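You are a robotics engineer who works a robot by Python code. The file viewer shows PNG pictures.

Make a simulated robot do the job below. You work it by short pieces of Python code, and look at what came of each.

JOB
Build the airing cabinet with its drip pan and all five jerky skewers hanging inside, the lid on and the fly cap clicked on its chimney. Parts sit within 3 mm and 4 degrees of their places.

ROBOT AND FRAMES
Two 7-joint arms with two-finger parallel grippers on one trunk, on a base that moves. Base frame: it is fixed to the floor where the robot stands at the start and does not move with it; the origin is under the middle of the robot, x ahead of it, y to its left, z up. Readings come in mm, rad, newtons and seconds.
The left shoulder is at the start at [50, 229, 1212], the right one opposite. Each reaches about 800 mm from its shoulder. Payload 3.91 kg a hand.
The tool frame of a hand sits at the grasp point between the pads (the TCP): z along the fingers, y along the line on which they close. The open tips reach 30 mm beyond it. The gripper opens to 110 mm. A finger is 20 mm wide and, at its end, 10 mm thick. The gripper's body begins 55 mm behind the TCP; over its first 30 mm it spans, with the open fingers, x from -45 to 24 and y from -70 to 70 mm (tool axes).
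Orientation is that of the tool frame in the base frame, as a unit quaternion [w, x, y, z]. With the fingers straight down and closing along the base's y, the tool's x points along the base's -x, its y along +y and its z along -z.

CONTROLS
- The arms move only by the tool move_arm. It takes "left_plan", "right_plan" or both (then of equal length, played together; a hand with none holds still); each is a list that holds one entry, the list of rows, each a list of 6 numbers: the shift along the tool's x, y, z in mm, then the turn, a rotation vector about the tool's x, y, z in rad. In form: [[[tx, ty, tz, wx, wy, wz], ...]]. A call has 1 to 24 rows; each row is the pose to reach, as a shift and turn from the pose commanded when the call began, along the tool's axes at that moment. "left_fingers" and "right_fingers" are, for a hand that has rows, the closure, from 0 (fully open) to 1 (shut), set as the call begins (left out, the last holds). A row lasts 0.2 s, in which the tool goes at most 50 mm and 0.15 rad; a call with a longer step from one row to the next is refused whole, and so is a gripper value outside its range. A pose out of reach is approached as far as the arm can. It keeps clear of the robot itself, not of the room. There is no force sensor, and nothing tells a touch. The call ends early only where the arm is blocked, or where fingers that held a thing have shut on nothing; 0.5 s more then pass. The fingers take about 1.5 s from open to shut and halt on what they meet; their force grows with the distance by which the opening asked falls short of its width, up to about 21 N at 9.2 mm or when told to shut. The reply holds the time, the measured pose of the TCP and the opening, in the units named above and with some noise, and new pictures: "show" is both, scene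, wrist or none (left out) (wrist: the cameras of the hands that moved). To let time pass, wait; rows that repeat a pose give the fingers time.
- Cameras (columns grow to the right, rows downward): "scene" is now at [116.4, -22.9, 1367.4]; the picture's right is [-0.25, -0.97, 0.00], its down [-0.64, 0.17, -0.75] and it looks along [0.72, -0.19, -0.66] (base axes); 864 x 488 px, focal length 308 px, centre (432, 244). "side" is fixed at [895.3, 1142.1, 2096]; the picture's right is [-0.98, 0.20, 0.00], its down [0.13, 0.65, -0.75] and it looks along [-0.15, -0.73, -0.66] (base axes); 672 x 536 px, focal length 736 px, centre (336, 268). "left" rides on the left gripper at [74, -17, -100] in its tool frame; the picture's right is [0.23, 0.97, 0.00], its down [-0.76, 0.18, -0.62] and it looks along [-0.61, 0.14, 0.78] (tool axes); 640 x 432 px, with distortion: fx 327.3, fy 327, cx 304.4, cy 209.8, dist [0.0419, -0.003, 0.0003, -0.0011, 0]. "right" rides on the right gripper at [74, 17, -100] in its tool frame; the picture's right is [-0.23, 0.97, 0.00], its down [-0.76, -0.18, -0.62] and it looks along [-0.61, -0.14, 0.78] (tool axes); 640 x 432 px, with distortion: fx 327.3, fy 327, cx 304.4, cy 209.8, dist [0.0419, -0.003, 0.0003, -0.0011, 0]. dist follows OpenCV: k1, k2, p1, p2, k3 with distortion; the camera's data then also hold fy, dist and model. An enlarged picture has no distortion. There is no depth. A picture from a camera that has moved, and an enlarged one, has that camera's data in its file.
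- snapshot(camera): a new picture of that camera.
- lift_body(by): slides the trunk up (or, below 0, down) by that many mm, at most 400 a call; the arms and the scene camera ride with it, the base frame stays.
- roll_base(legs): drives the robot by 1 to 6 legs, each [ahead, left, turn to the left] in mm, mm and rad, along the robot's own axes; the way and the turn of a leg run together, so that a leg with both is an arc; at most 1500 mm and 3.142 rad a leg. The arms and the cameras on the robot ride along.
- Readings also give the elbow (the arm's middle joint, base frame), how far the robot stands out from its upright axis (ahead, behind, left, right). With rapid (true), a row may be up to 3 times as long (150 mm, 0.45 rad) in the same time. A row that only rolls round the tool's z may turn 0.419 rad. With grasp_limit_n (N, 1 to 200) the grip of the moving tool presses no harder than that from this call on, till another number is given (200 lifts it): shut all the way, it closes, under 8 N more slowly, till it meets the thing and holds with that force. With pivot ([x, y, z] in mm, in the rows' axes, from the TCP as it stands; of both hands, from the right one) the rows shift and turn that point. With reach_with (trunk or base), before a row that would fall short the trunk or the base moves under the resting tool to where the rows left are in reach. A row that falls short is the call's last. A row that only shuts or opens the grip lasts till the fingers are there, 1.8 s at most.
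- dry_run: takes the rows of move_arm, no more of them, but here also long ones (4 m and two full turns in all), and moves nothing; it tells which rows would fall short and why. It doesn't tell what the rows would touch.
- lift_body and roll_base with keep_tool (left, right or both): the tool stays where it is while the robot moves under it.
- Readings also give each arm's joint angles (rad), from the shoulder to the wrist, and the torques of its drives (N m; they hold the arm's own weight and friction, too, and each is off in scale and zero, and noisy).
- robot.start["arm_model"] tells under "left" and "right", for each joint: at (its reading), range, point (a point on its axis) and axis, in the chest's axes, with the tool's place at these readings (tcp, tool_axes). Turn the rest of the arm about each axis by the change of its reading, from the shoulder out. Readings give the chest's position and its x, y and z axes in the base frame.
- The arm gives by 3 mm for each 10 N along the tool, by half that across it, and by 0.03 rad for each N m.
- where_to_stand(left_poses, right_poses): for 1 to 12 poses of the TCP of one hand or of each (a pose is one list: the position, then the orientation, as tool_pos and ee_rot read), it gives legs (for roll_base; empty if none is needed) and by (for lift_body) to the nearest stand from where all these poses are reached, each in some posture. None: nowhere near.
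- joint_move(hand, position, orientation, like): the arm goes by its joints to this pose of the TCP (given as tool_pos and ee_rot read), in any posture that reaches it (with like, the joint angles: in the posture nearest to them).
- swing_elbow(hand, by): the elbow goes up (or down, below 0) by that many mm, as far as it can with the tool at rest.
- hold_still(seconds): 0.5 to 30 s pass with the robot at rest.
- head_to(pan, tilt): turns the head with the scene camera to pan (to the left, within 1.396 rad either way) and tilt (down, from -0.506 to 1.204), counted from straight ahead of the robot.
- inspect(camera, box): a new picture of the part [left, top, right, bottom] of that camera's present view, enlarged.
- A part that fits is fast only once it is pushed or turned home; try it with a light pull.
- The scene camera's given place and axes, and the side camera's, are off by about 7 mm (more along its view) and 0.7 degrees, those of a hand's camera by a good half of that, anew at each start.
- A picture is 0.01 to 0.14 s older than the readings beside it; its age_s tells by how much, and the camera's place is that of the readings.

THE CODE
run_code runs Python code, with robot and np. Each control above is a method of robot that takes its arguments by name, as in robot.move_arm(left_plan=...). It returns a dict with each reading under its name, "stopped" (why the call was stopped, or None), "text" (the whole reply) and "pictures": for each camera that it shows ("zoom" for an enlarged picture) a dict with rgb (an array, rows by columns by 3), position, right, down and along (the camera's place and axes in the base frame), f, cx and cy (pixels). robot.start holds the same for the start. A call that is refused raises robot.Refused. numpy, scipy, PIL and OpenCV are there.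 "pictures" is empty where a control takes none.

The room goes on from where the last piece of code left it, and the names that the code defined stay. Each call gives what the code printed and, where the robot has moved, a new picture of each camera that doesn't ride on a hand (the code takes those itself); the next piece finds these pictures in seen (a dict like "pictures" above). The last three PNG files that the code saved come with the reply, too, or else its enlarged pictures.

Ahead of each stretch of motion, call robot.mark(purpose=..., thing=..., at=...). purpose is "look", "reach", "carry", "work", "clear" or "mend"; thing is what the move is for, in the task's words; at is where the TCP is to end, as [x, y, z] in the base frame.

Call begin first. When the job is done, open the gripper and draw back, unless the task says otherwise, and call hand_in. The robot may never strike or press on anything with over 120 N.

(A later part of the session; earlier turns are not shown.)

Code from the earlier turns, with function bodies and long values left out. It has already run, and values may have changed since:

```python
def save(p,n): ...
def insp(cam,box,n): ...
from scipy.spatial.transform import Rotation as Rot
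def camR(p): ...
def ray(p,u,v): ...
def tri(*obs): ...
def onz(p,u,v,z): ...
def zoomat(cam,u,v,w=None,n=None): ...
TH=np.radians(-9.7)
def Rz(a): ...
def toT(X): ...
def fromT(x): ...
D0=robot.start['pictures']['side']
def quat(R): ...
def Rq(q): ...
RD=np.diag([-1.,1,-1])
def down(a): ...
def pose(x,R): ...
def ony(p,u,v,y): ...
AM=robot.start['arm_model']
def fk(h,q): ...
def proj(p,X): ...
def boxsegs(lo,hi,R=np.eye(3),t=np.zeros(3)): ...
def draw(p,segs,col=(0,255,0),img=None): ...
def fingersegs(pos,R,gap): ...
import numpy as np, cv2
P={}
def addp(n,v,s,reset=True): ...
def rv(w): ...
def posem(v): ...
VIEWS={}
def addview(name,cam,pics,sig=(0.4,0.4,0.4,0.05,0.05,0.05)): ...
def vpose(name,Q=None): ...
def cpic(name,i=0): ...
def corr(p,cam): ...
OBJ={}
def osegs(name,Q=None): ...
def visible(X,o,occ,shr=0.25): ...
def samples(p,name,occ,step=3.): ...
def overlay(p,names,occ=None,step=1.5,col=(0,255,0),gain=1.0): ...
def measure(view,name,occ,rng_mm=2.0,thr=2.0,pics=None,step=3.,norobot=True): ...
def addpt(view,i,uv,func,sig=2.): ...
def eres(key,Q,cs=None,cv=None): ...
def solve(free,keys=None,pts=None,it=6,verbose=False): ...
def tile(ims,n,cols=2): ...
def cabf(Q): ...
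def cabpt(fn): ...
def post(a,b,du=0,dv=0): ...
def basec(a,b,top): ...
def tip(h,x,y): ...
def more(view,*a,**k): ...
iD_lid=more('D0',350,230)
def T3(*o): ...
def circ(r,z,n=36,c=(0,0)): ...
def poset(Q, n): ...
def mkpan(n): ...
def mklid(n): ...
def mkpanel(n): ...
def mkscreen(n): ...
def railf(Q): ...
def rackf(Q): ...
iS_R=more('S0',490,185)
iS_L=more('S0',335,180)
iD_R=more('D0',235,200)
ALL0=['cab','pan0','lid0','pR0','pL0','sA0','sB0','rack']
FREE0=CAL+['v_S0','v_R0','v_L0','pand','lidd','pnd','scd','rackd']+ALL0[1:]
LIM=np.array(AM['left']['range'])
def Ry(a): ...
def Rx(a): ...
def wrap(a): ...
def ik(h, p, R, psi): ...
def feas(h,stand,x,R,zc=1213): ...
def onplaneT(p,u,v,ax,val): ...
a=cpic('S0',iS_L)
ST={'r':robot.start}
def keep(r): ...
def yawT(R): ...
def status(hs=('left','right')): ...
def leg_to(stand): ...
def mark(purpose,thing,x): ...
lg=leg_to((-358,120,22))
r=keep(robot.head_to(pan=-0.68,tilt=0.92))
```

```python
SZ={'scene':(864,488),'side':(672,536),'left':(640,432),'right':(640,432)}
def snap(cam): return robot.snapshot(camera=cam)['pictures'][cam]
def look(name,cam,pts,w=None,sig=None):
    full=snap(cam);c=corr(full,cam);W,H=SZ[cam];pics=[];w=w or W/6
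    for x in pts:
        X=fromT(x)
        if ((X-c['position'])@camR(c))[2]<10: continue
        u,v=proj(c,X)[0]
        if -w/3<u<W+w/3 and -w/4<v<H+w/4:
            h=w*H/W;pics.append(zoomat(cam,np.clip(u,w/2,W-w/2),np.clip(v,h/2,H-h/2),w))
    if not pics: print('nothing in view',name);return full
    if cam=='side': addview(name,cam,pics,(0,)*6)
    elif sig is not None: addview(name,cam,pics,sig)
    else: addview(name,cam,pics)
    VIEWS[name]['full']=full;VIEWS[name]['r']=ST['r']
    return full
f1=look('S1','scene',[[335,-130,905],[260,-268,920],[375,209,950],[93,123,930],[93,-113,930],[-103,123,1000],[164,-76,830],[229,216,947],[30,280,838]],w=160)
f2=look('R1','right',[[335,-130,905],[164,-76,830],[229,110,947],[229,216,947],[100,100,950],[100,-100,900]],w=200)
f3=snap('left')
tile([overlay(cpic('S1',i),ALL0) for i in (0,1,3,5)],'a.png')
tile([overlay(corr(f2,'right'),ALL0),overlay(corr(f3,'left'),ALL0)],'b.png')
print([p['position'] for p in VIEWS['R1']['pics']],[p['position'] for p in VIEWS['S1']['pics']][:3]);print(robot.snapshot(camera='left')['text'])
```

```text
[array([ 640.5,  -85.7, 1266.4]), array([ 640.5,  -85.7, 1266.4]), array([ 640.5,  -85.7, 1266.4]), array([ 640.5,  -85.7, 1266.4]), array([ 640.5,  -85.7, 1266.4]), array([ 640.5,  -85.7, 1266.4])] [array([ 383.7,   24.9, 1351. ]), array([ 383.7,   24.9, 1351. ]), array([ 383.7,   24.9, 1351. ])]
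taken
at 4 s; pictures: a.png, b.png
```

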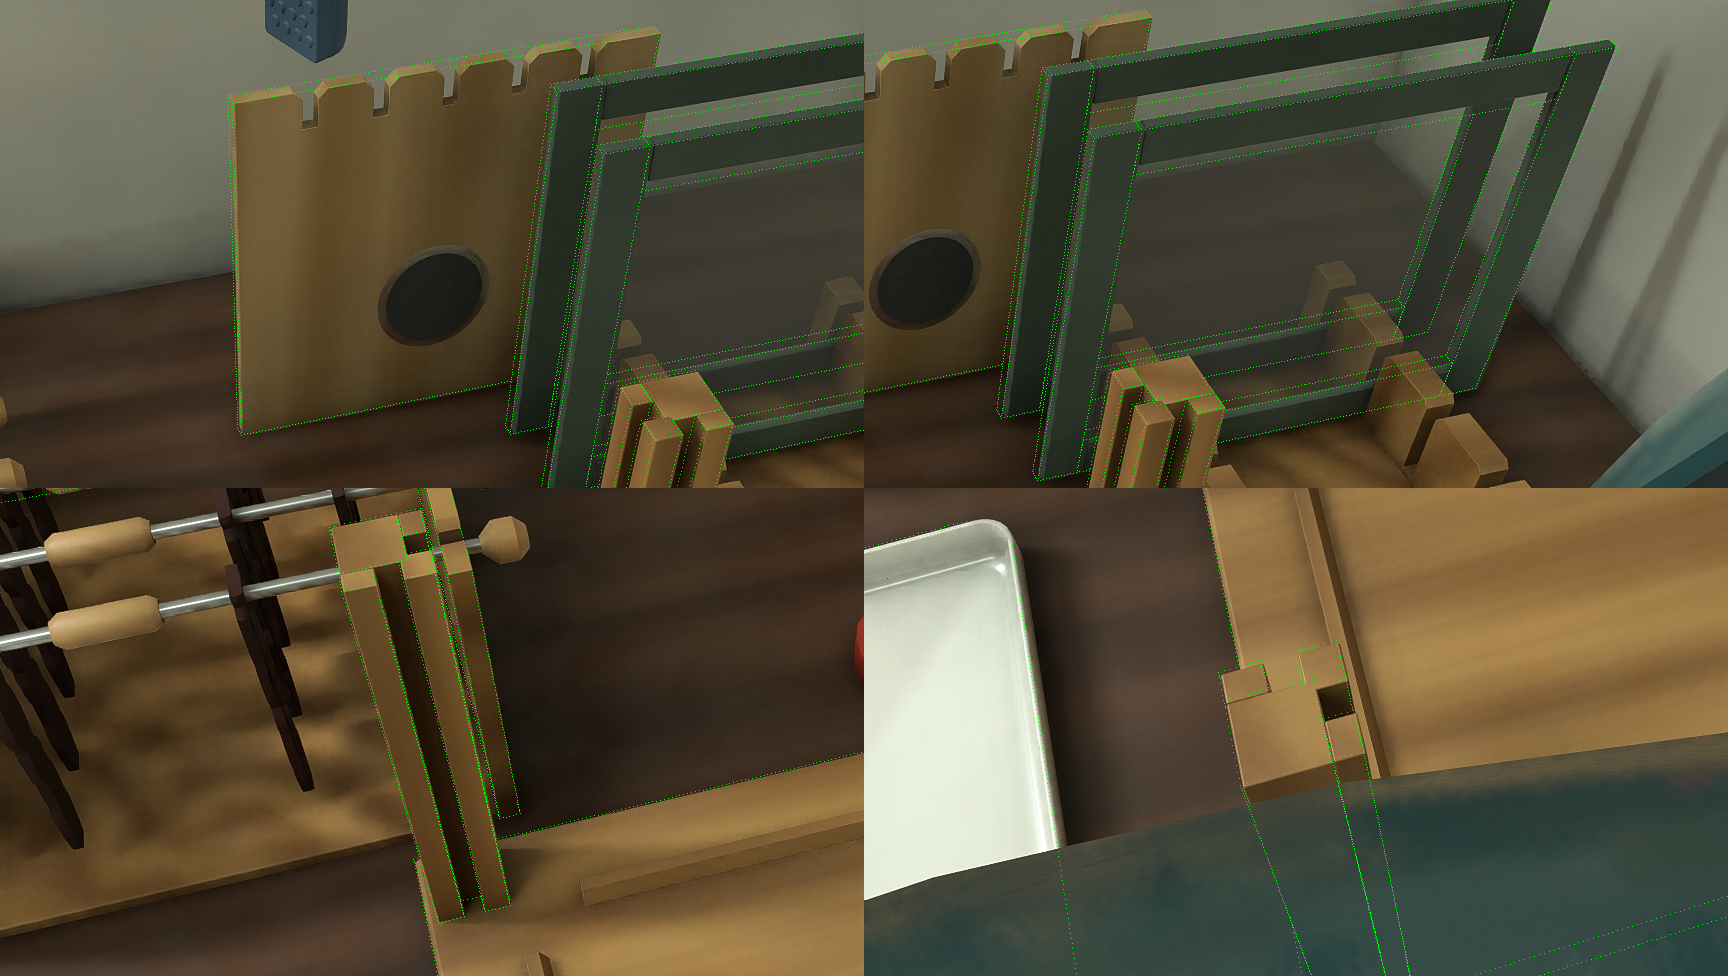

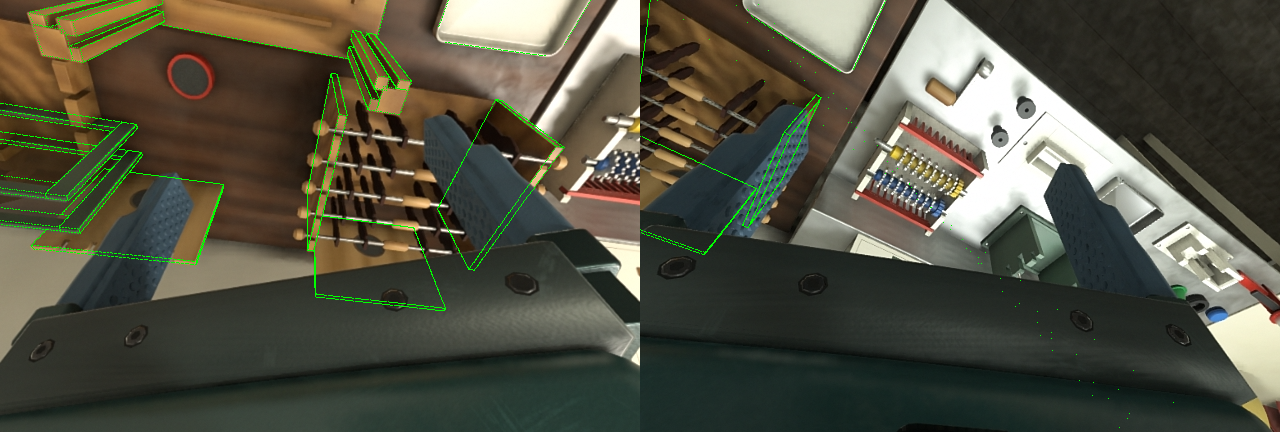

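```python
def handocc(view):
    r=VIEWS[view].get('r',robot.start);out=[]
    for h in ('left','right'):
        n='hand_%s_%s'%(view,h);g=r[h+'_finger_gap']/2
        bx=[[[-22,-56,-230],[22,56,-54]],[[-46,-25,-110],[-20,25,-60]]]
        for s in (1,-1): bx+=[[[-11,s*(g-.5),-55],[11,s*(g+11),31]],[[-13,s*g,-55],[13,s*(g+16),8]]]
        OBJ[n]=(lambda R,t,bx:(lambda Q:(R,t,bx,None)))(Rq(r[h+'_ee_rot']),np.array(r[h+'_tool_pos']),bx);out.append(n)
    return out
addp('scd',[3,111.25,169,19,14,14],[.03,.2,1,1,2,2])
def mkscreen(n):
    def f(Q):
        R,t=poset(Q,n);a,b,h,w,w0,w1=Q['scd'];return R,t,[[[-a,-b,0],[a,-b+w,h]],[[-a,b-w,0],[a,b,h]],[[-a,-b+w,0],[a,b-w,w0]],[[-a,-b+w,h-w1],[a,b-w,h]]],None
    OBJ[n]=f
mkscreen('sA0');mkscreen('sB0')
addp('sA0',[248.6,-267.8,8,0,0,0],[5,5,3,3,0,1]);addp('sB0',[292.6,-267.8,8,0,0,0],[5,5,3,3,0,1])
addp('capd',[26.5,22.5,16],[2,2,3]);addp('cap0',[164,-76.3,0,0],[4,4,0,0])
def mkcap(n):
    def f(Q):
        R,t=poset(Q,n);ro,ri,h=Q['capd'];return R,t,[],circ(ro,h)+circ(ri,h)
    OBJ[n]=f
mkcap('cap0');ALL0.append('cap0')
def meas(v,names,occ,rg,step=5,**k):
    oc=list(occ)+handocc(v)
    return [measure(v,n,oc,rg,step=step,norobot=not n.startswith('s'),**k) for n in names]
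FREE0=FREE0+['capd','cap0','v_S1','v_R1']
for rg in (2,1.5,1.0):
    for v in ('S0','D0'): meas(v,['sA0','sB0','cap0'],ALL0,rg)
    for v in ('S1','R1'): meas(v,[n for n in ALL0 if n!='lid0'],ALL0,rg)
    solve(FREE0,it=3)
for n in FREE0: print(n,P[n])
tile([overlay(cpic('S1',1),ALL0,gain=1.4),overlay(cpic('S1',6),ALL0),overlay(cpic('D0',iD_R),ALL0,gain=1.5),overlay(cpic('R1',0),ALL0)],'a.png')
tile([cpic('R1',i)['rgb'] for i in (1,2,3,4)],'b.png')
```

```text
cab [ -5.42   5.24 820.4   -0.01]
cabd [110.91 130.96 192.58 114.84 134.88  21.88]
grv [ 9.22 16.69 19.14 25.87]
m_scene [-5.39  4.85  2.32  0.19  0.08 -0.02]
m_side [ 4.8   0.01  1.12 -0.16  0.05 -0.13]
m_left [4.71 1.07 1.79 0.   0.03 0.26]
m_right [ 2.94 -2.01 -0.1   0.36 -0.22 -0.02]
v_S0 [-0.25 -0.14 -0.07  0.01  0.    0.  ]
v_R0 [ 0.01 -0.12  0.27 -0.03  0.01 -0.01]
v_L0 [ 0.01  0.09 -0.    0.    0.   -0.01]
pand [94.82 74.73 18.7 ]
lidd [114.96 134.92   6.06  12.58  44.73  22.21  18.87]
pnd [  3.02  91.05 168.95]
scd [  2.96 111.38 168.93  19.15  14.76  15.14]
rackd [ 94.92 108.98 117.01 135.85]
pan0 [-20.17 279.41   0.     1.27]
lid0 [ -25.62 -287.98    0.      0.01]
pR0 [ 335.01 -130.27    0.      0.16]
pL0 [374.55 208.5    0.    -0.12]
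sA0 [ 246.43 -269.12    7.93    0.06    0.      1.26]
sB0 [ 290.51 -268.86    8.01    0.01    0.      1.21]
rack [229.36 215.19   0.     0.01]
capd [26.84 22.95 15.98]
cap0 [163.76 -76.49   0.     0.  ]
v_S1 [ 0.28  0.13  0.   -0.01 -0.    0.  ]
v_R1 [-0.06  0.16 -0.29  0.03  0.    0.01]
at 4 s; pictures: a.png, b.png
```

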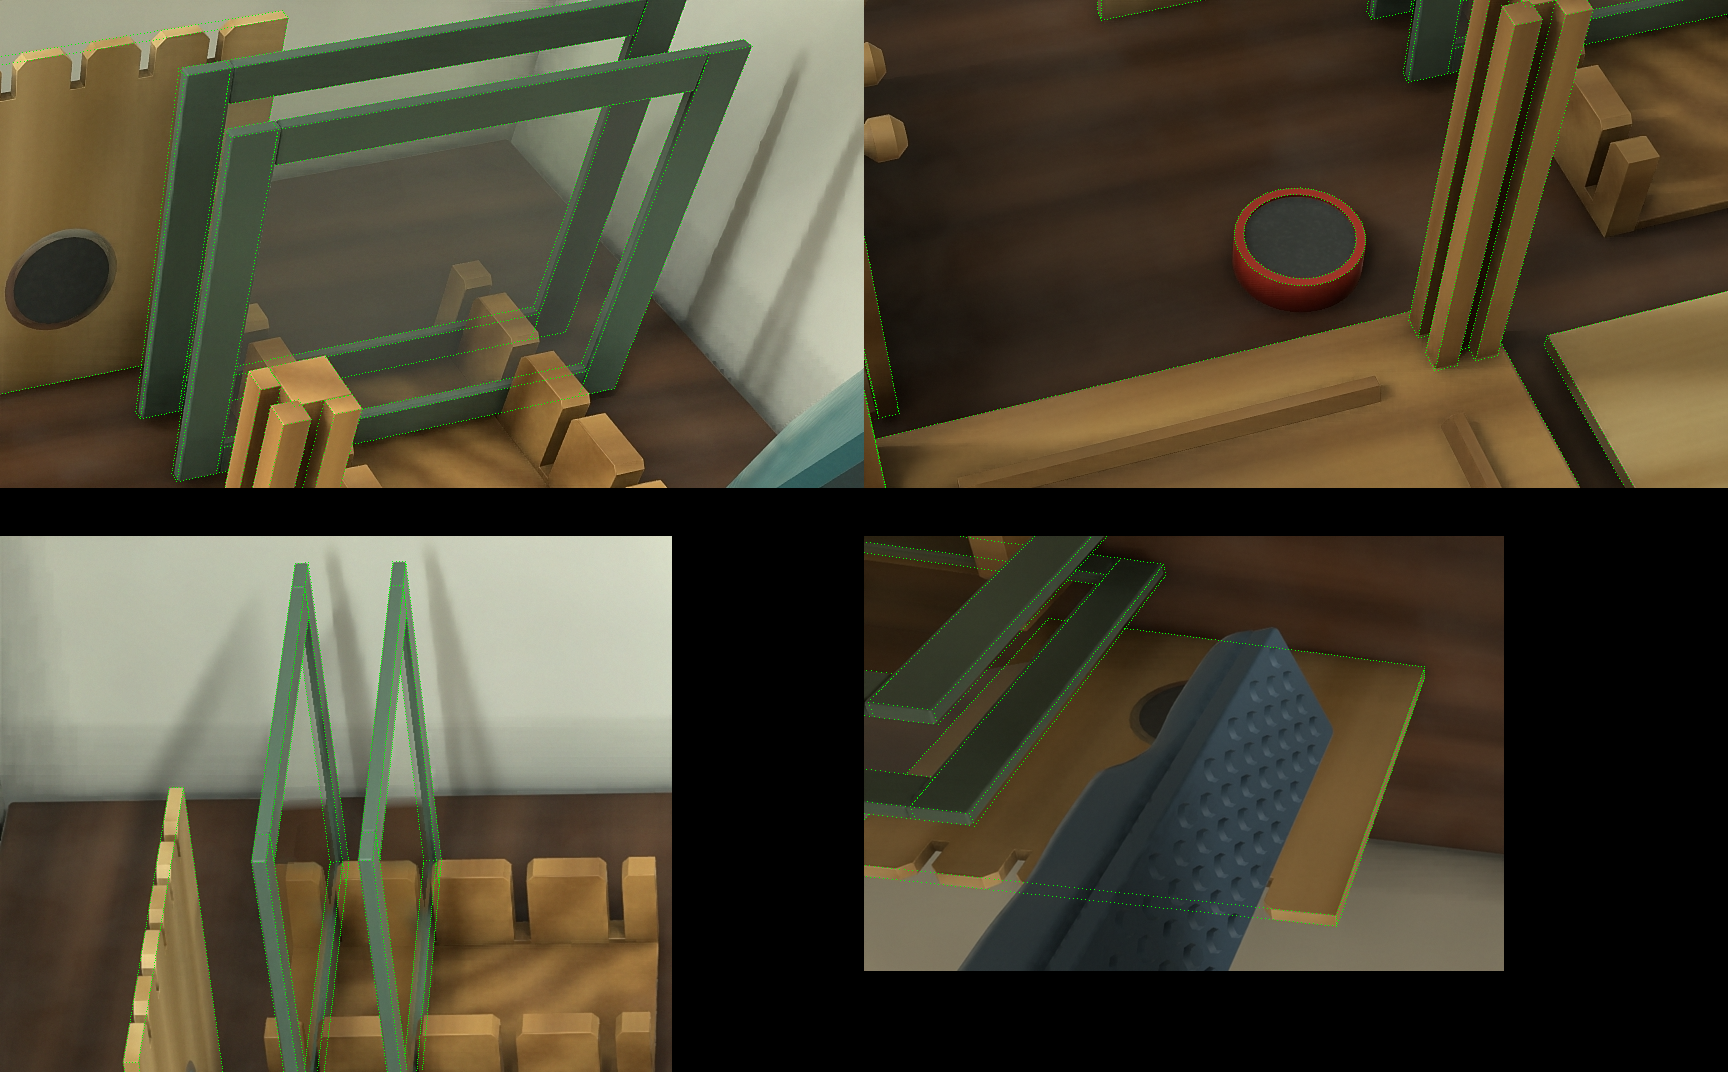

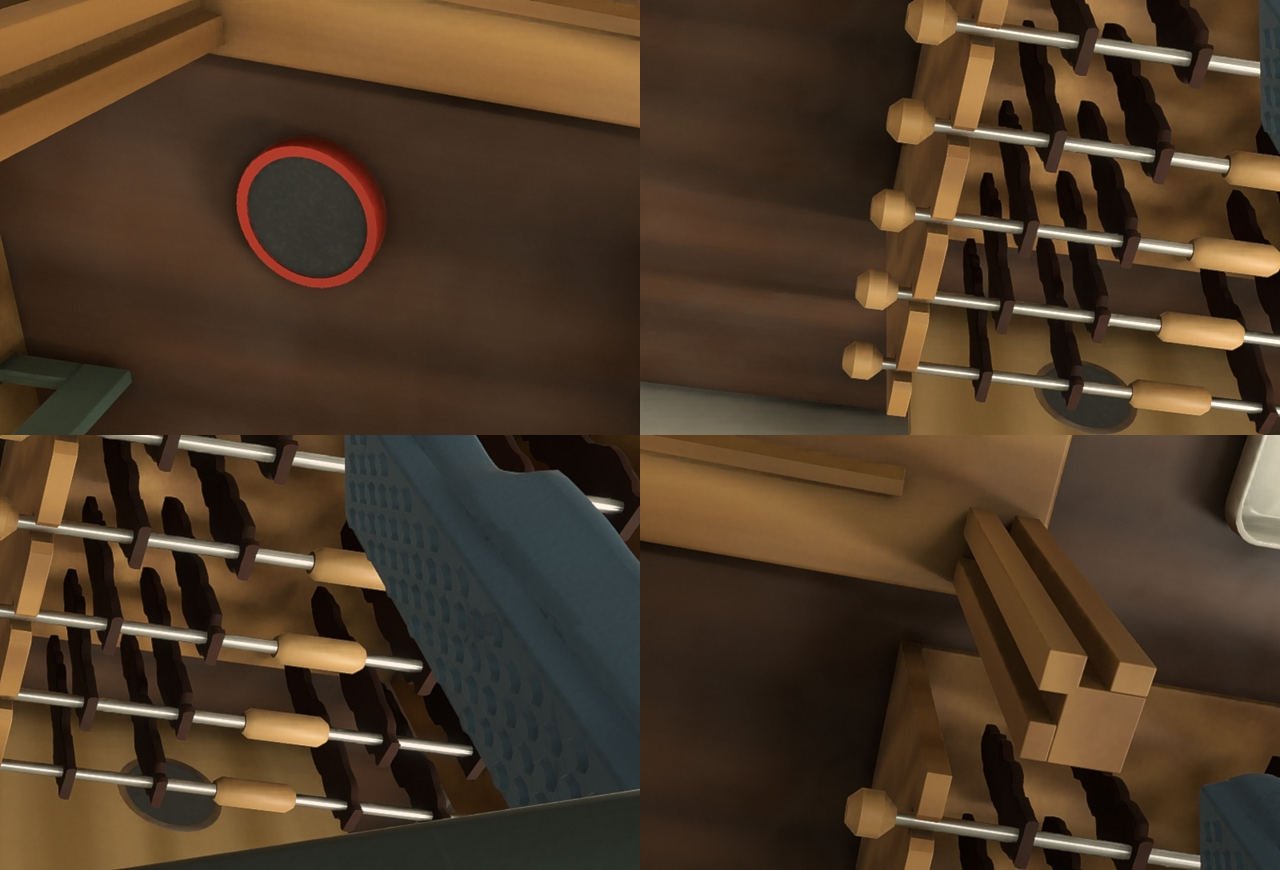

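```python
def like(h,x,R,psi):
    r=ST['r'];A=np.array(r['chest axes']).T;c=np.array(r['chest position'])
    g=sorted(ik(h,A.T@(fromT(x)-c),A.T@R,np.radians(psi)),key=lambda a:-a[1])
    return [(q,m,toT(A@E+c)) for q,m,E in g if q[5]>0 and q[1]<np.pi/2][0]
Rp,tp=poset(P,'pan0');gpan=toT(Rp@np.array([-20,-74,35.5])+tp);print(gpan)
x=np.array([gpan[0],gpan[1],1105]);Rg=down(-180+P['pan0'][3])
q,m,E=like('right',x,Rg,20);print(q,m,E)
mark('reach','drip pan',gpan)
r=keep(robot.joint_move(hand='right',position=list(map(float,fromT(x))),orientation=list(map(float,quat(Rg))),like=list(map(float,q))));print(r['text'][:300]);status()
CMD={'right':(x.copy(),Rg.copy()),'left':(toT(r['left_tool_pos']),Rq(r['left_ee_rot']))}
```

```text
[-38.52 204.98 855.9 ]
[ 2.04  0.43 -1.74  2.08 -1.18  1.4   1.95] 0.4344046808135764 [  59.58  -75.71 1339.61]
Traceback (most recent call last):
  File "code22", line 9, in <module>
    r=keep(robot.joint_move(hand='right',position=list(map(float,fromT(x))),orientation=list(map(float,quat(Rg))),like=list(map(float,q))));print(r['text'][:300]);status()
           ~~~~~~~~~~~~~~~~^^^^^^^^^^^^^^^^^^^^^^^^^^^^^^^^^^^^^^^^^^^^^^^^^^^^^^^^^^^^^^^^^^^^^^^^^^^^^^^^^^^^^^^^^^^^^^^^^^^^^^^^^^^^^^^
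Refused: it found no way there; nothing moved
at 4 s; pictures: scene, side
```

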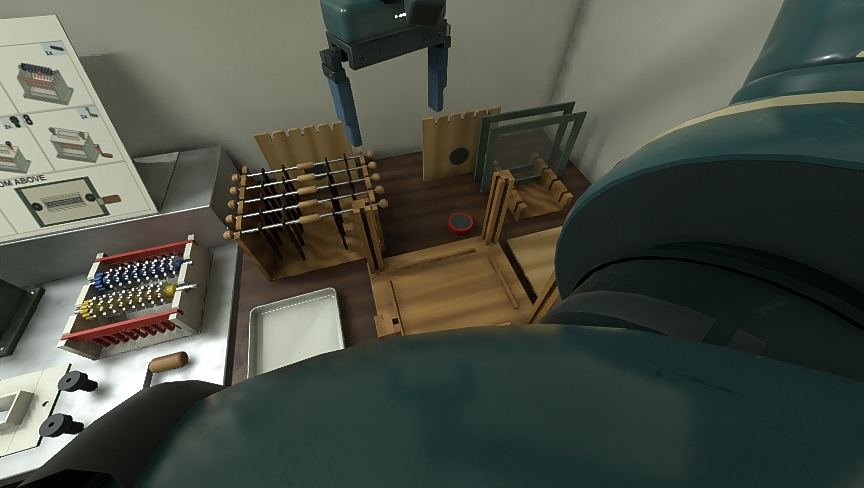

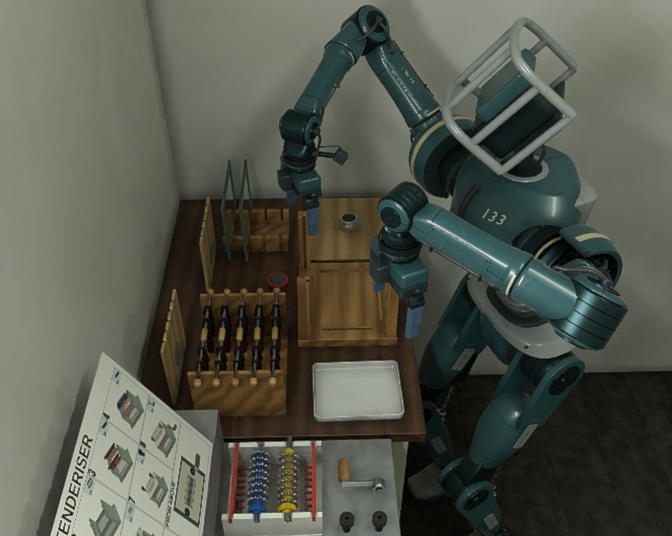

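```python
def fkT(h,q):
    r=ST['r'];A=np.array(r['chest axes']).T;c=np.array(r['chest position']);p,R,pts=fk(h,q)
    return toT(A@p+c),A@R,[toT(A@a+c) for a in pts]
q0=np.array(ST['r']['right_joint angles'])
for s in np.linspace(0,1,11):
    p,R,pts=fkT('right',q0+(q-q0)*s);print(round(s,1),p,yawT(R),'elbow',pts[3],'wrist',pts[5])
```

```text
0.0 [  92.96   54.44 1164.9 ] [22.24  0.02 -0.01] elbow [ -47.52 -199.34 1434.35] wrist [  92.83   54.36 1354.9 ]
0.1 [ 114.6   -16.32 1184.29] [-14.24   7.34  -2.87] elbow [ -86.86 -268.94 1410.08] wrist [ 104.99  -40.56 1372.49]
0.2 [ 118.45  -62.53 1178.52] [-46.69  16.34  -3.6 ] elbow [-112.99 -321.39 1361.41] wrist [ 106.44 -115.91 1360.47]
0.3 [ 115.86  -73.14 1156.8 ] [-74.28  26.14  -2.08] elbow [-118.46 -351.4  1299.38] wrist [ 108.93 -156.75 1327.28]
0.4 [ 110.71  -47.35 1133.94] [-96.52  35.01   1.91] elbow [-101.01 -356.66 1237.92] wrist [ 117.08 -156.28 1289.49]
0.5 [  99.67    5.77 1121.34] [-113.54   40.44    8.09] elbow [ -64.23 -338.16 1190.8 ] wrist [ 126.47 -117.42 1263.49]
0.6 [  77.25   71.06 1121.22] [-126.36   40.11   15.11] elbow [ -16.66 -299.87 1168.54] wrist [ 126.85  -51.27 1257.88]
0.7 [  42.27  132.59 1126.77] [-137.04   33.85   20.39] elbow [  30.13 -247.85 1176.25] wrist [ 108.54   26.8  1270.01]
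0.8 [   1.82  178.29 1127.87] [-148.12   23.74   20.61] elbow [  64.21 -189.05 1212.7 ] wrist [  68.79  101.85 1288.41]
0.9 [ -30.05  202.39 1119.02] [-161.65   11.97   13.62] elbow [  75.87 -129.97 1270.85] wrist [  14.78  162.99 1299.41]
1.0 [ -38.63  204.97 1104.99] [-178.72   -0.     -0.  ] elbow [  59.6   -75.68 1339.57] wrist [ -38.55  204.96 1294.99]
at 4 s; pictures: none, as the robot has not moved
```

```python
d0=corr(D0,'side');print('wall',toT(onz(d0,425,376,0)),toT(onz(d0,660,372,0)),'table edge',toT(onz(cpic('D0',iD_lid),590,69,820)))
ok=False
for psi,z in ((30,1105),(5,1105),(30,1140)):
    x=np.array([gpan[0],gpan[1],z]);q,m,E=like('right',x,Rg,psi)
    try:
        r=keep(robot.joint_move(hand='right',position=list(map(float,fromT(x))),orientation=list(map(float,quat(Rg))),like=list(map(float,q))));ok=True;break
    except robot.Refused as ex: print(psi,z,ex)
status()
```

```text
wall [-323.88 -449.47    0.  ] [-1195.01  -445.54     0.  ] table edge [-160.4  -443.59  820.  ]
30 1105 it found no way there; nothing moved
5 1105 it found no way there; nothing moved
30 1140 it found no way there; nothing moved
t 3.6 stopped None stand [-355.03  123.75] 22.31 chest z 1212.2
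  left [ -67.64  421.83 1244.3 ] [22.33 -0.    0.  ] gap 110.0 elbow [-307.22  596.06 1380.3 ] 
   q [ 2.35  0.73 -1.81  1.83 -0.94  1.71 -2.06] tau [ 9.47 -2.33  4.36 -3.03  0.32 -0.13 -0.01]
  right [  91.21   55.76 1165.  ] [22.33  0.03 -0.11] gap 110.1 elbow [ -48.08 -195.29 1435.1 ] 
   q [-0.41  2.47  0.57  1.97 -0.82  1.26 -2.41] tau [ 6.21  2.98  3.64 -3.89 -0.07  0.05 -0.08]
at 4 s; pictures: scene, side
```

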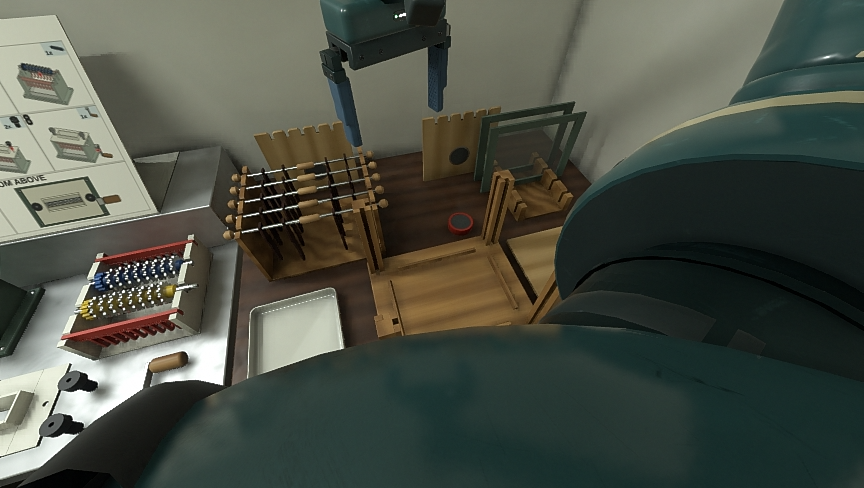

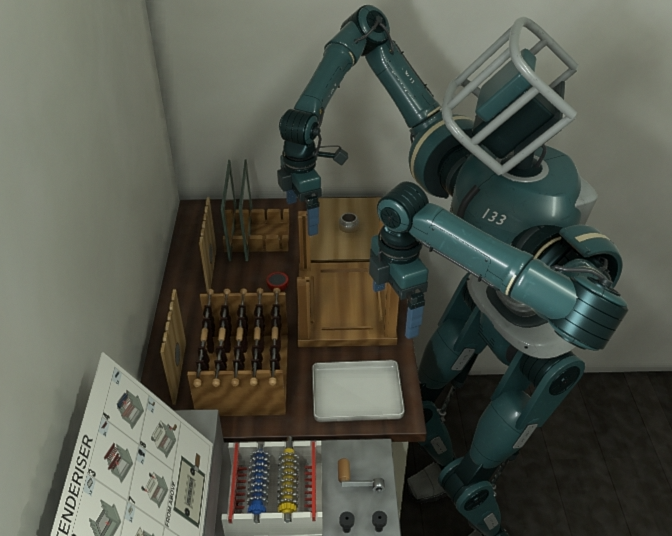

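```python
ok=False
for xx,a,psi in (([20,140,1135],-110,20),([50,110,1150],-45,20),([70,90,1160],0,20)):
    x=np.array(xx,float);Rm=down(a);q,m,E=like('right',x,Rm,psi)
    try:
        r=keep(robot.joint_move(hand='right',position=list(map(float,fromT(x))),orientation=list(map(float,quat(Rm))),like=list(map(float,q))));ok=True;break
    except robot.Refused as ex: print(xx,a,q,ex)
status()
```

```text
[20, 140, 1135] -110 [ 2.18  0.68 -1.86  2.08 -1.11  1.45  0.47] it found no way there; nothing moved
t 9.0 stopped None stand [-355.03  123.75] 22.31 chest z 1212.1
  left [ -67.66  421.93 1244.  ] [22.33 -0.    0.  ] gap 110.0 elbow [-306.76  595.12 1380.6 ] 
   q [ 2.35  0.73 -1.81  1.83 -0.94  1.71 -2.06] tau [10.2  -2.87  4.65 -3.14  0.34 -0.08  0.  ]
  right [  49.04  110.75 1149.6 ] [-45.07  -0.11   0.03] gap 110.1 elbow [  28.28 -187.41 1345.6 ] 
   q [ 2.22  0.78 -1.89  2.04 -1.1   1.51 -0.79] tau [ 7.49 -1.67  4.1  -2.4  -0.14  0.07  0.02]
at 9 s; pictures: scene, side
```

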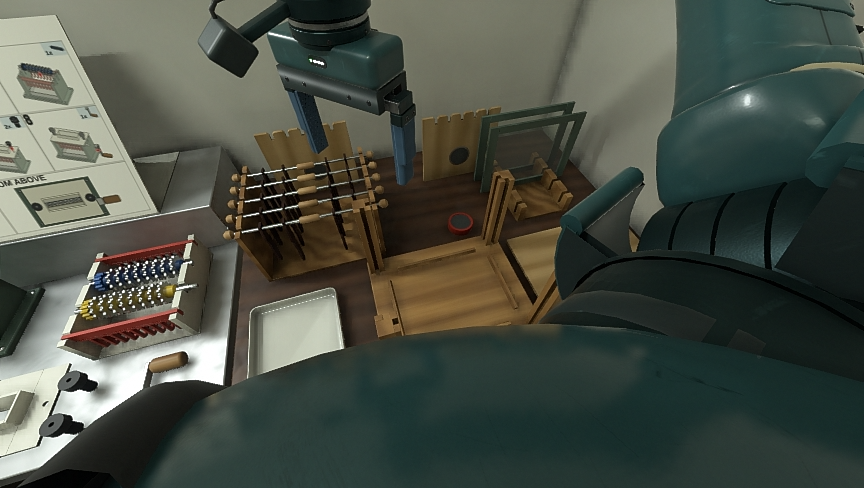

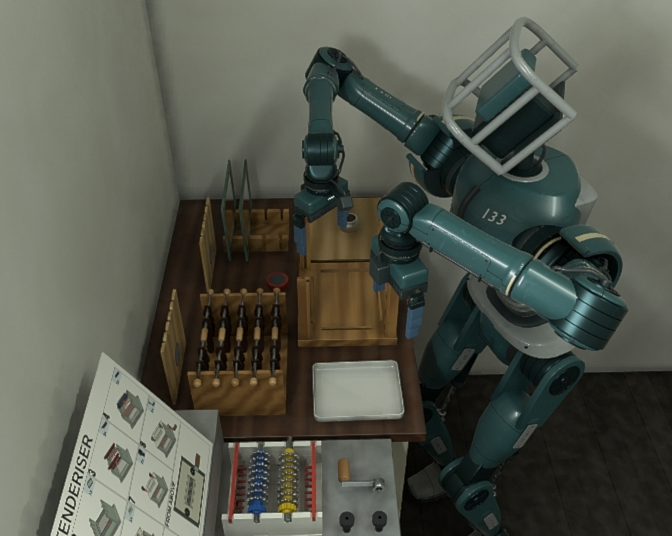

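```python
CMD={'right':(x.copy(),Rm.copy()),'left':(toT(r['left_tool_pos']),Rq(r['left_ee_rot']))}
from scipy.spatial.transform import Slerp
def mkpath(h,wps,vmax=42.,wmax=0.14,acc=14.,blend=30.,vend=None):
    pts=[CMD[h]]+[(np.array(a,float),b) for a,b in wps]
    k=vmax/wmax;L=[0.]
    for (p,A),(q_,B) in zip(pts,pts[1:]):
        L.append(L[-1]+max(np.linalg.norm(q_-p),k*np.linalg.norm(Rot.from_matrix(A.T@B).as_rotvec()),1e-3))
    L=np.array(L);Pn=np.array([p for p,_ in pts]);sl=Slerp(L,Rot.from_matrix(np.array([R for _,R in pts])))
    bl=np.broadcast_to(np.array(blend,float),(max(len(L)-2,1),))
    def lin(s): return np.array([np.interp(s,L,Pn[:,i]) for i in range(3)])
    def pos(s):
        for i in range(1,len(L)-1):
            b=min(bl[i-1],(L[i]-L[i-1])*(.5 if i>1 else 1),(L[i+1]-L[i])*(.5 if i<len(L)-2 else 1))
            if b>0 and abs(s-L[i])<b:
                t=(s-L[i]+b)/(2*b);return (1-t)**2*lin(L[i]-b)+2*t*(1-t)*Pn[i]+t*t*lin(L[i]+b)
        return lin(s)
    s=np.linspace(0,L[-1],2001);sm=(s[1:]+s[:-1])/2
    a0,a1=(acc,acc) if np.isscalar(acc) else acc
    v=np.minimum(vmax,np.minimum(np.sqrt(2*a0*sm),np.sqrt(2*a1*(L[-1]-sm))))
    t=np.r_[0,np.cumsum(np.diff(s)/v)];n=max(1,int(np.ceil(t[-1])))
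    ss=np.interp(np.arange(1,n+1)/n*t[-1],t,s)
    return [(pos(a),sl(min(a,L[-1])).as_matrix()) for a in ss]
def torows(h,path):
    p0,R0=CMD[h];return [[float(a) for a in np.r_[R0.T@(fromT(p)-fromT(p0)),Rot.from_matrix(R0.T@R).as_rotvec()]] for p,R in path]
def dry(h,wps,**k):
    path=mkpath(h,wps,**k);i=np.unique(np.linspace(0,len(path)-1,min(24,len(path))).round().astype(int))
    t=robot.dry_run(**{h+'_plan':[torows(h,[path[j] for j in i])]})['text'];return len(path),t
def run(paths,gaps={},**kw):
    n=max(len(p) for p in paths.values());paths={h:p+[p[-1]]*(n-len(p)) for h,p in paths.items()}
    nc=int(np.ceil(n/24));cuts=np.linspace(0,n,nc+1).round().astype(int)
    for a,b in zip(cuts,cuts[1:]):
        k=dict(kw)
        for h,p in paths.items():
            k[h+'_plan']=[torows(h,p[a:b])]
            if gaps.get(h) is not None and a==0: k[h+'_fingers']=float(np.clip(1-gaps[h]/110,0,1))
        r=keep(robot.move_arm(**k))
        for h,p in paths.items(): CMD[h]=p[b-1]
        bad=r['stopped'] or 'short' in r['text']
        if bad:
            print('!!',r['text'])
            for h in paths: CMD[h]=(toT(r[h+'_tool_pos']),Rq(r[h+'_ee_rot']))
            status(tuple(paths));raise RuntimeError('move ended early')
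    return r
def go(h,wps,gap=None,check=True,quiet=False,lim=None,**k):
    if check:
        n,t=dry(h,wps,**k)
        if 'short' in t: print(n,t);raise RuntimeError('dry run')
    path=mkpath(h,wps,**k);r=run({h:path},{h:gap},**({} if lim is None else {'grasp_limit_n':lim}))
    if not quiet: print('rows',len(path),'cmd',CMD[h][0],yawT(CMD[h][1]));status((h,))
    return r
def grip(h,gap,lim=None):
    r=run({h:[CMD[h]]},{h:gap},**({} if lim is None else {'grasp_limit_n':lim}));status((h,));return r
mark('reach','drip pan',gpan)
w=[([gpan[0],gpan[1],1075],down(-160)),([gpan[0],gpan[1],980],Rg),([gpan[0],gpan[1],890],Rg)]
print(dry('right',w,vmax=48,wmax=.147,blend=[120,10]))
try: go('right',w,gap=24,vmax=45,wmax=.25,blend=[120,10])
except robot.Refused as ex:
    print(ex);go('right',w,gap=24,vmax=48,wmax=.147,blend=[120,10],acc=20)
f=look('R2','right',[[-20,205,838],[-100,230,838],[-100,130,850],[-20,130,842],[-30,350,838],[-100,330,838]],w=200)
tile([overlay(corr(f,'right'),['cab','pan0'])]+[overlay(cpic('R2',i),['cab','pan0']) for i in range(3)],'a.png')
```

```text
(22, 'every row is in reach')
row 3 steps farther than a row can; nothing moved
rows 21 cmd [-38.52 204.98 890.  ] [-178.73   -0.      0.  ]
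t 13.5 stopped None stand [-355.03  123.75] 22.31 chest z 1212.3
  right [-38.55 204.73 889.9 ] [-178.68   -0.      0.  ] gap 24.4 elbow [  61.03   18.65 1296.5 ] 
   q [ 1.89  0.12 -2.36  2.02 -1.57  0.77  2.13] tau [ 8.31  0.78  3.29 -0.37 -0.12 -0.01  0.02]
at 13 s; pictures: scene, side, a.png
```

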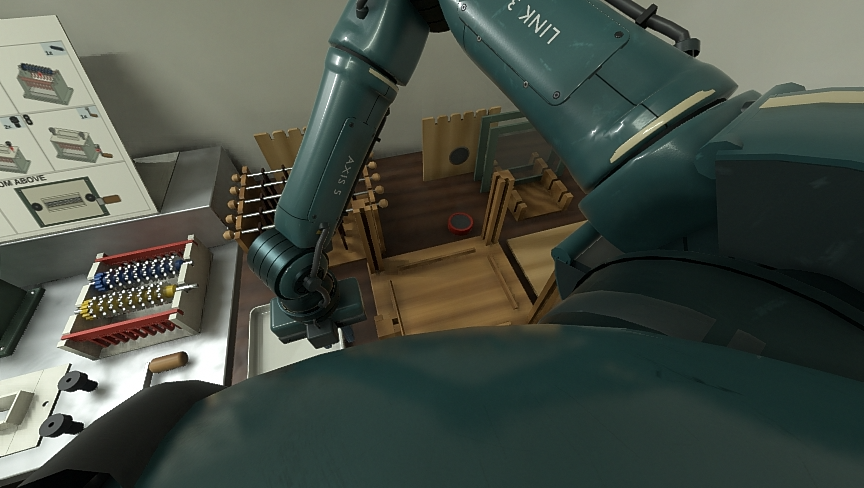

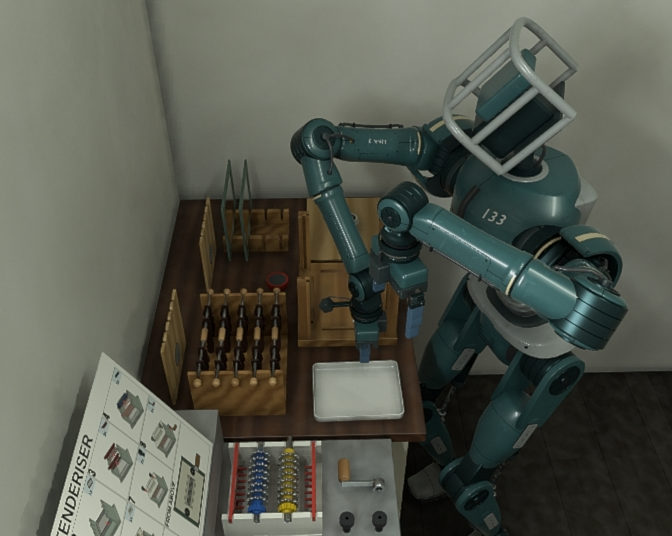

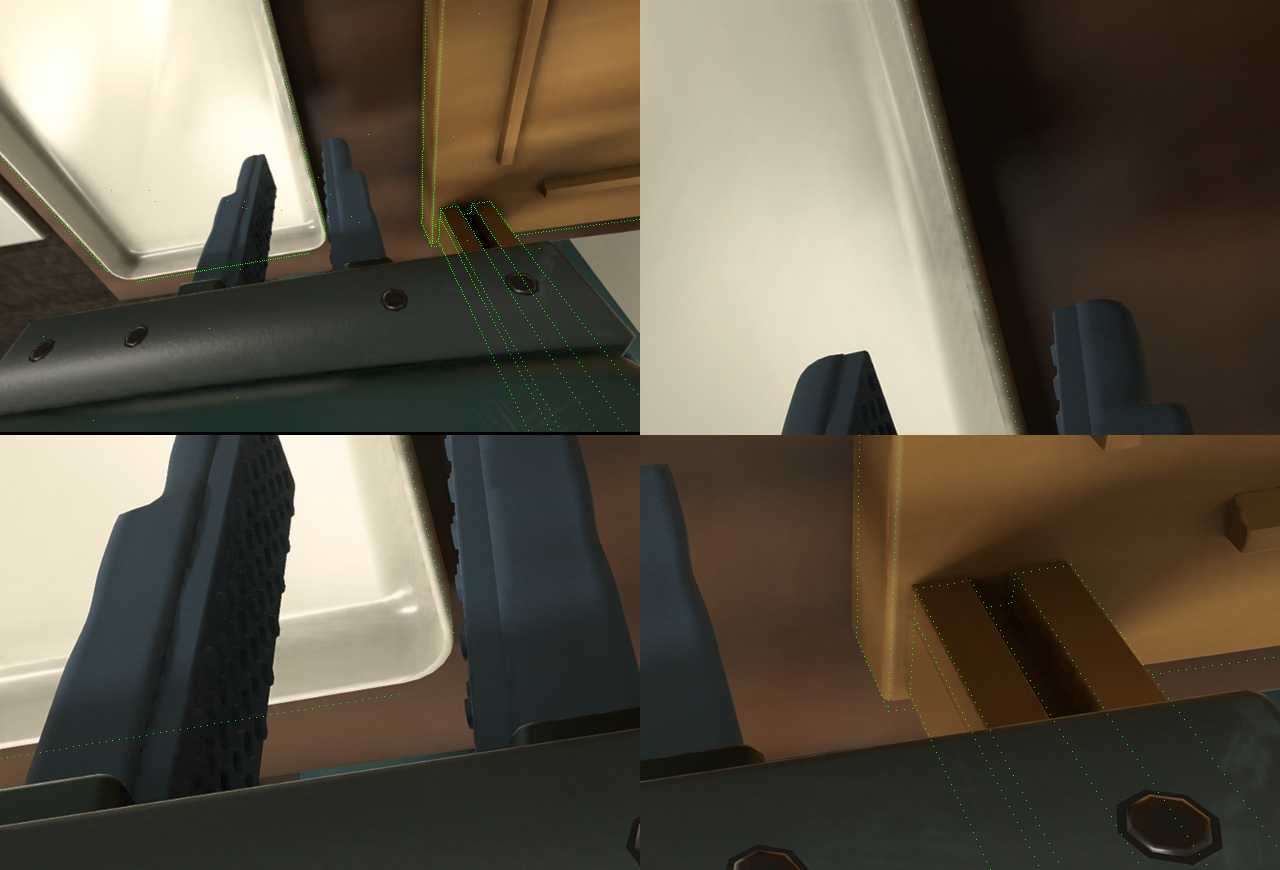

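```python
FREE0.append('v_R2')
for rg in (2.5,1.0):
    meas('R2',['cab','pan0'],ALL0,rg,step=2);solve(FREE0,it=2)
for n in ('cab','m_right','m_left','m_scene','pan0','pand','v_R0','v_R1','v_R2'): print(n,P[n])
Rp,tp=poset(P,'pan0');gpan=toT(Rp@np.array([-20,-73.9,36])+tp);print(gpan)
go('right',[(gpan,Rg)],acc=8)
grip('right',0)
f=look('R3','right',[[-20,205,838],[-100,230,838],[-100,130,850],[-20,130,842],[-30,350,838],[-100,330,838]],w=200)
tile([overlay(corr(f,'right'),['cab','pan0'])]+[overlay(cpic('R3',i),['cab','pan0']) for i in range(2)]+[overlay(corr(zoomat('side',358,385),'side'),['pan0'])],'a.png')
```

```text
cab [ -5.31   5.38 820.2    0.  ]
m_right [ 3.11 -1.91 -0.08  0.36 -0.21 -0.02]
m_left [4.67 1.08 1.76 0.   0.06 0.26]
m_scene [-5.45  4.86  2.24  0.19  0.07 -0.03]
pan0 [-20.12 279.65   0.     1.29]
pand [94.85 74.76 18.72]
v_R0 [-0.08 -0.23  0.23 -0.04  0.02 -0.01]
v_R1 [-0.01  0.13 -0.34  0.03  0.01  0.01]
v_R2 [-0.08 -0.15  0.09 -0.01  0.01 -0.  ]
[-38.45 205.32 856.2 ]
rows 5 cmd [-38.45 205.32 856.2 ] [-178.73   -0.      0.  ]
t 14.9 stopped None stand [-355.03  123.75] 22.31 chest z 1212.8
  right [-38.18 204.39 856.6 ] [-178.68   -0.      0.  ] gap 24.4 elbow [  76.18    7.75 1241.9 ] 
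   q [ 1.7   0.18 -2.3   1.96 -1.73  0.87  2.15] tau [8.96 0.08 3.53 0.53 0.02 0.08 0.01]
t 15.6 stopped None stand [-355.03  123.75] 22.31 chest z 1212.7
  right [-38.36 207.81 856.  ] [-178.68   -0.      0.  ] gap 2.7 elbow [  76.18    7.75 1241.9 ] 
   q [ 1.7   0.18 -2.3   1.96 -1.73  0.87  2.15] tau [ 8.62  0.96  3.89  0.24 -0.11  0.1  -0.01]
at 16 s; pictures: scene, side, a.png
```

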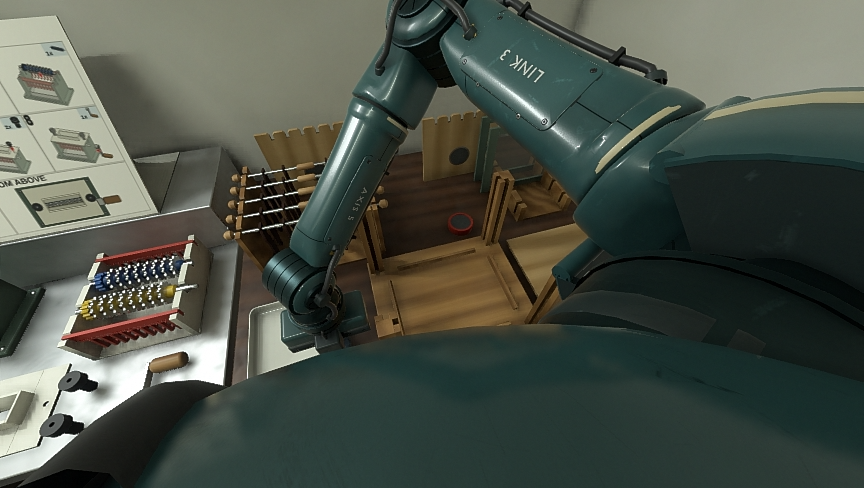

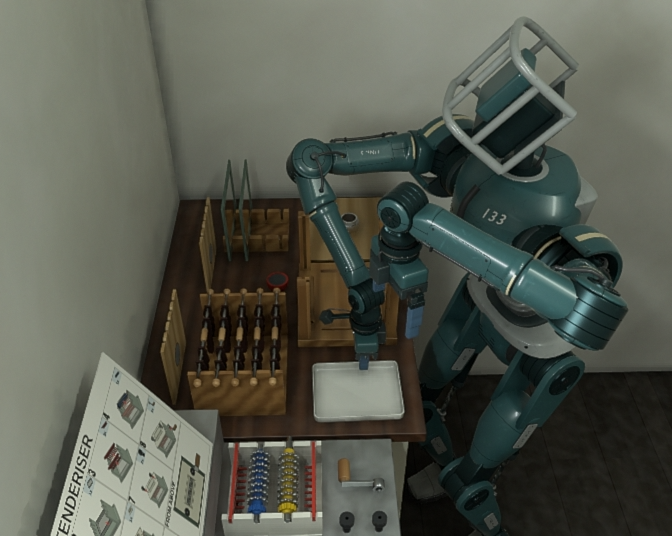

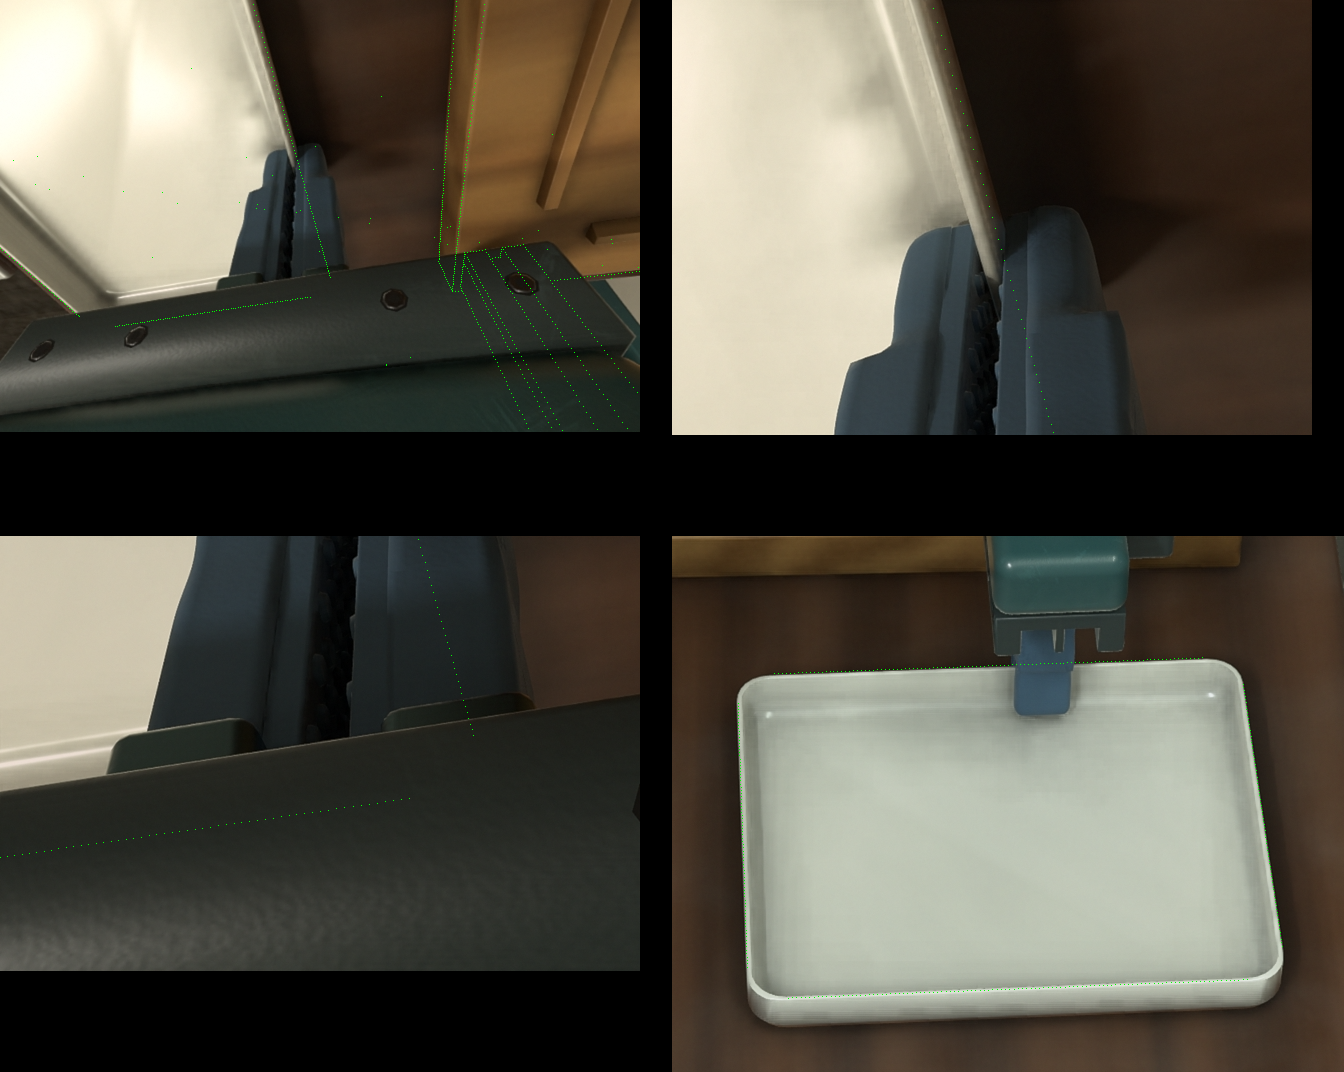

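```python
mark('carry','drip pan',[69,-15,878])
go('right',[(gpan+[0,0,60],Rg)],acc=10)
f=look('R4','right',[[-20,205,898],[-100,230,898],[-100,130,850],[-20,130,842],[-30,350,898],[-100,330,898]],w=200)
look('D4','side',[[-20,280,890]])
addp('pan1',[-20.1,281,60,1.3,0,0],[3,3,5,2,4,4]);mkpan('pan1')
tile([overlay(corr(f,'right'),['pan1']),overlay(cpic('D4',0),['pan1'])],'a.png')
```

```text
rows 5 cmd [-38.45 205.32 916.2 ] [-178.73   -0.      0.  ]
t 17.2 stopped None stand [-355.03  123.75] 22.31 chest z 1212.4
  right [-37.95 204.83 917.3 ] [-178.68   -0.34   -0.03] gap 2.8 elbow [  76.28  -20.13 1264.7 ] 
   q [ 1.78  0.27 -2.15  2.05 -1.62  1.02  2.1 ] tau [ 8.48  0.52  4.28 -0.13 -0.27 -0.21  0.02]
at 17 s; pictures: scene, side, a.png
```

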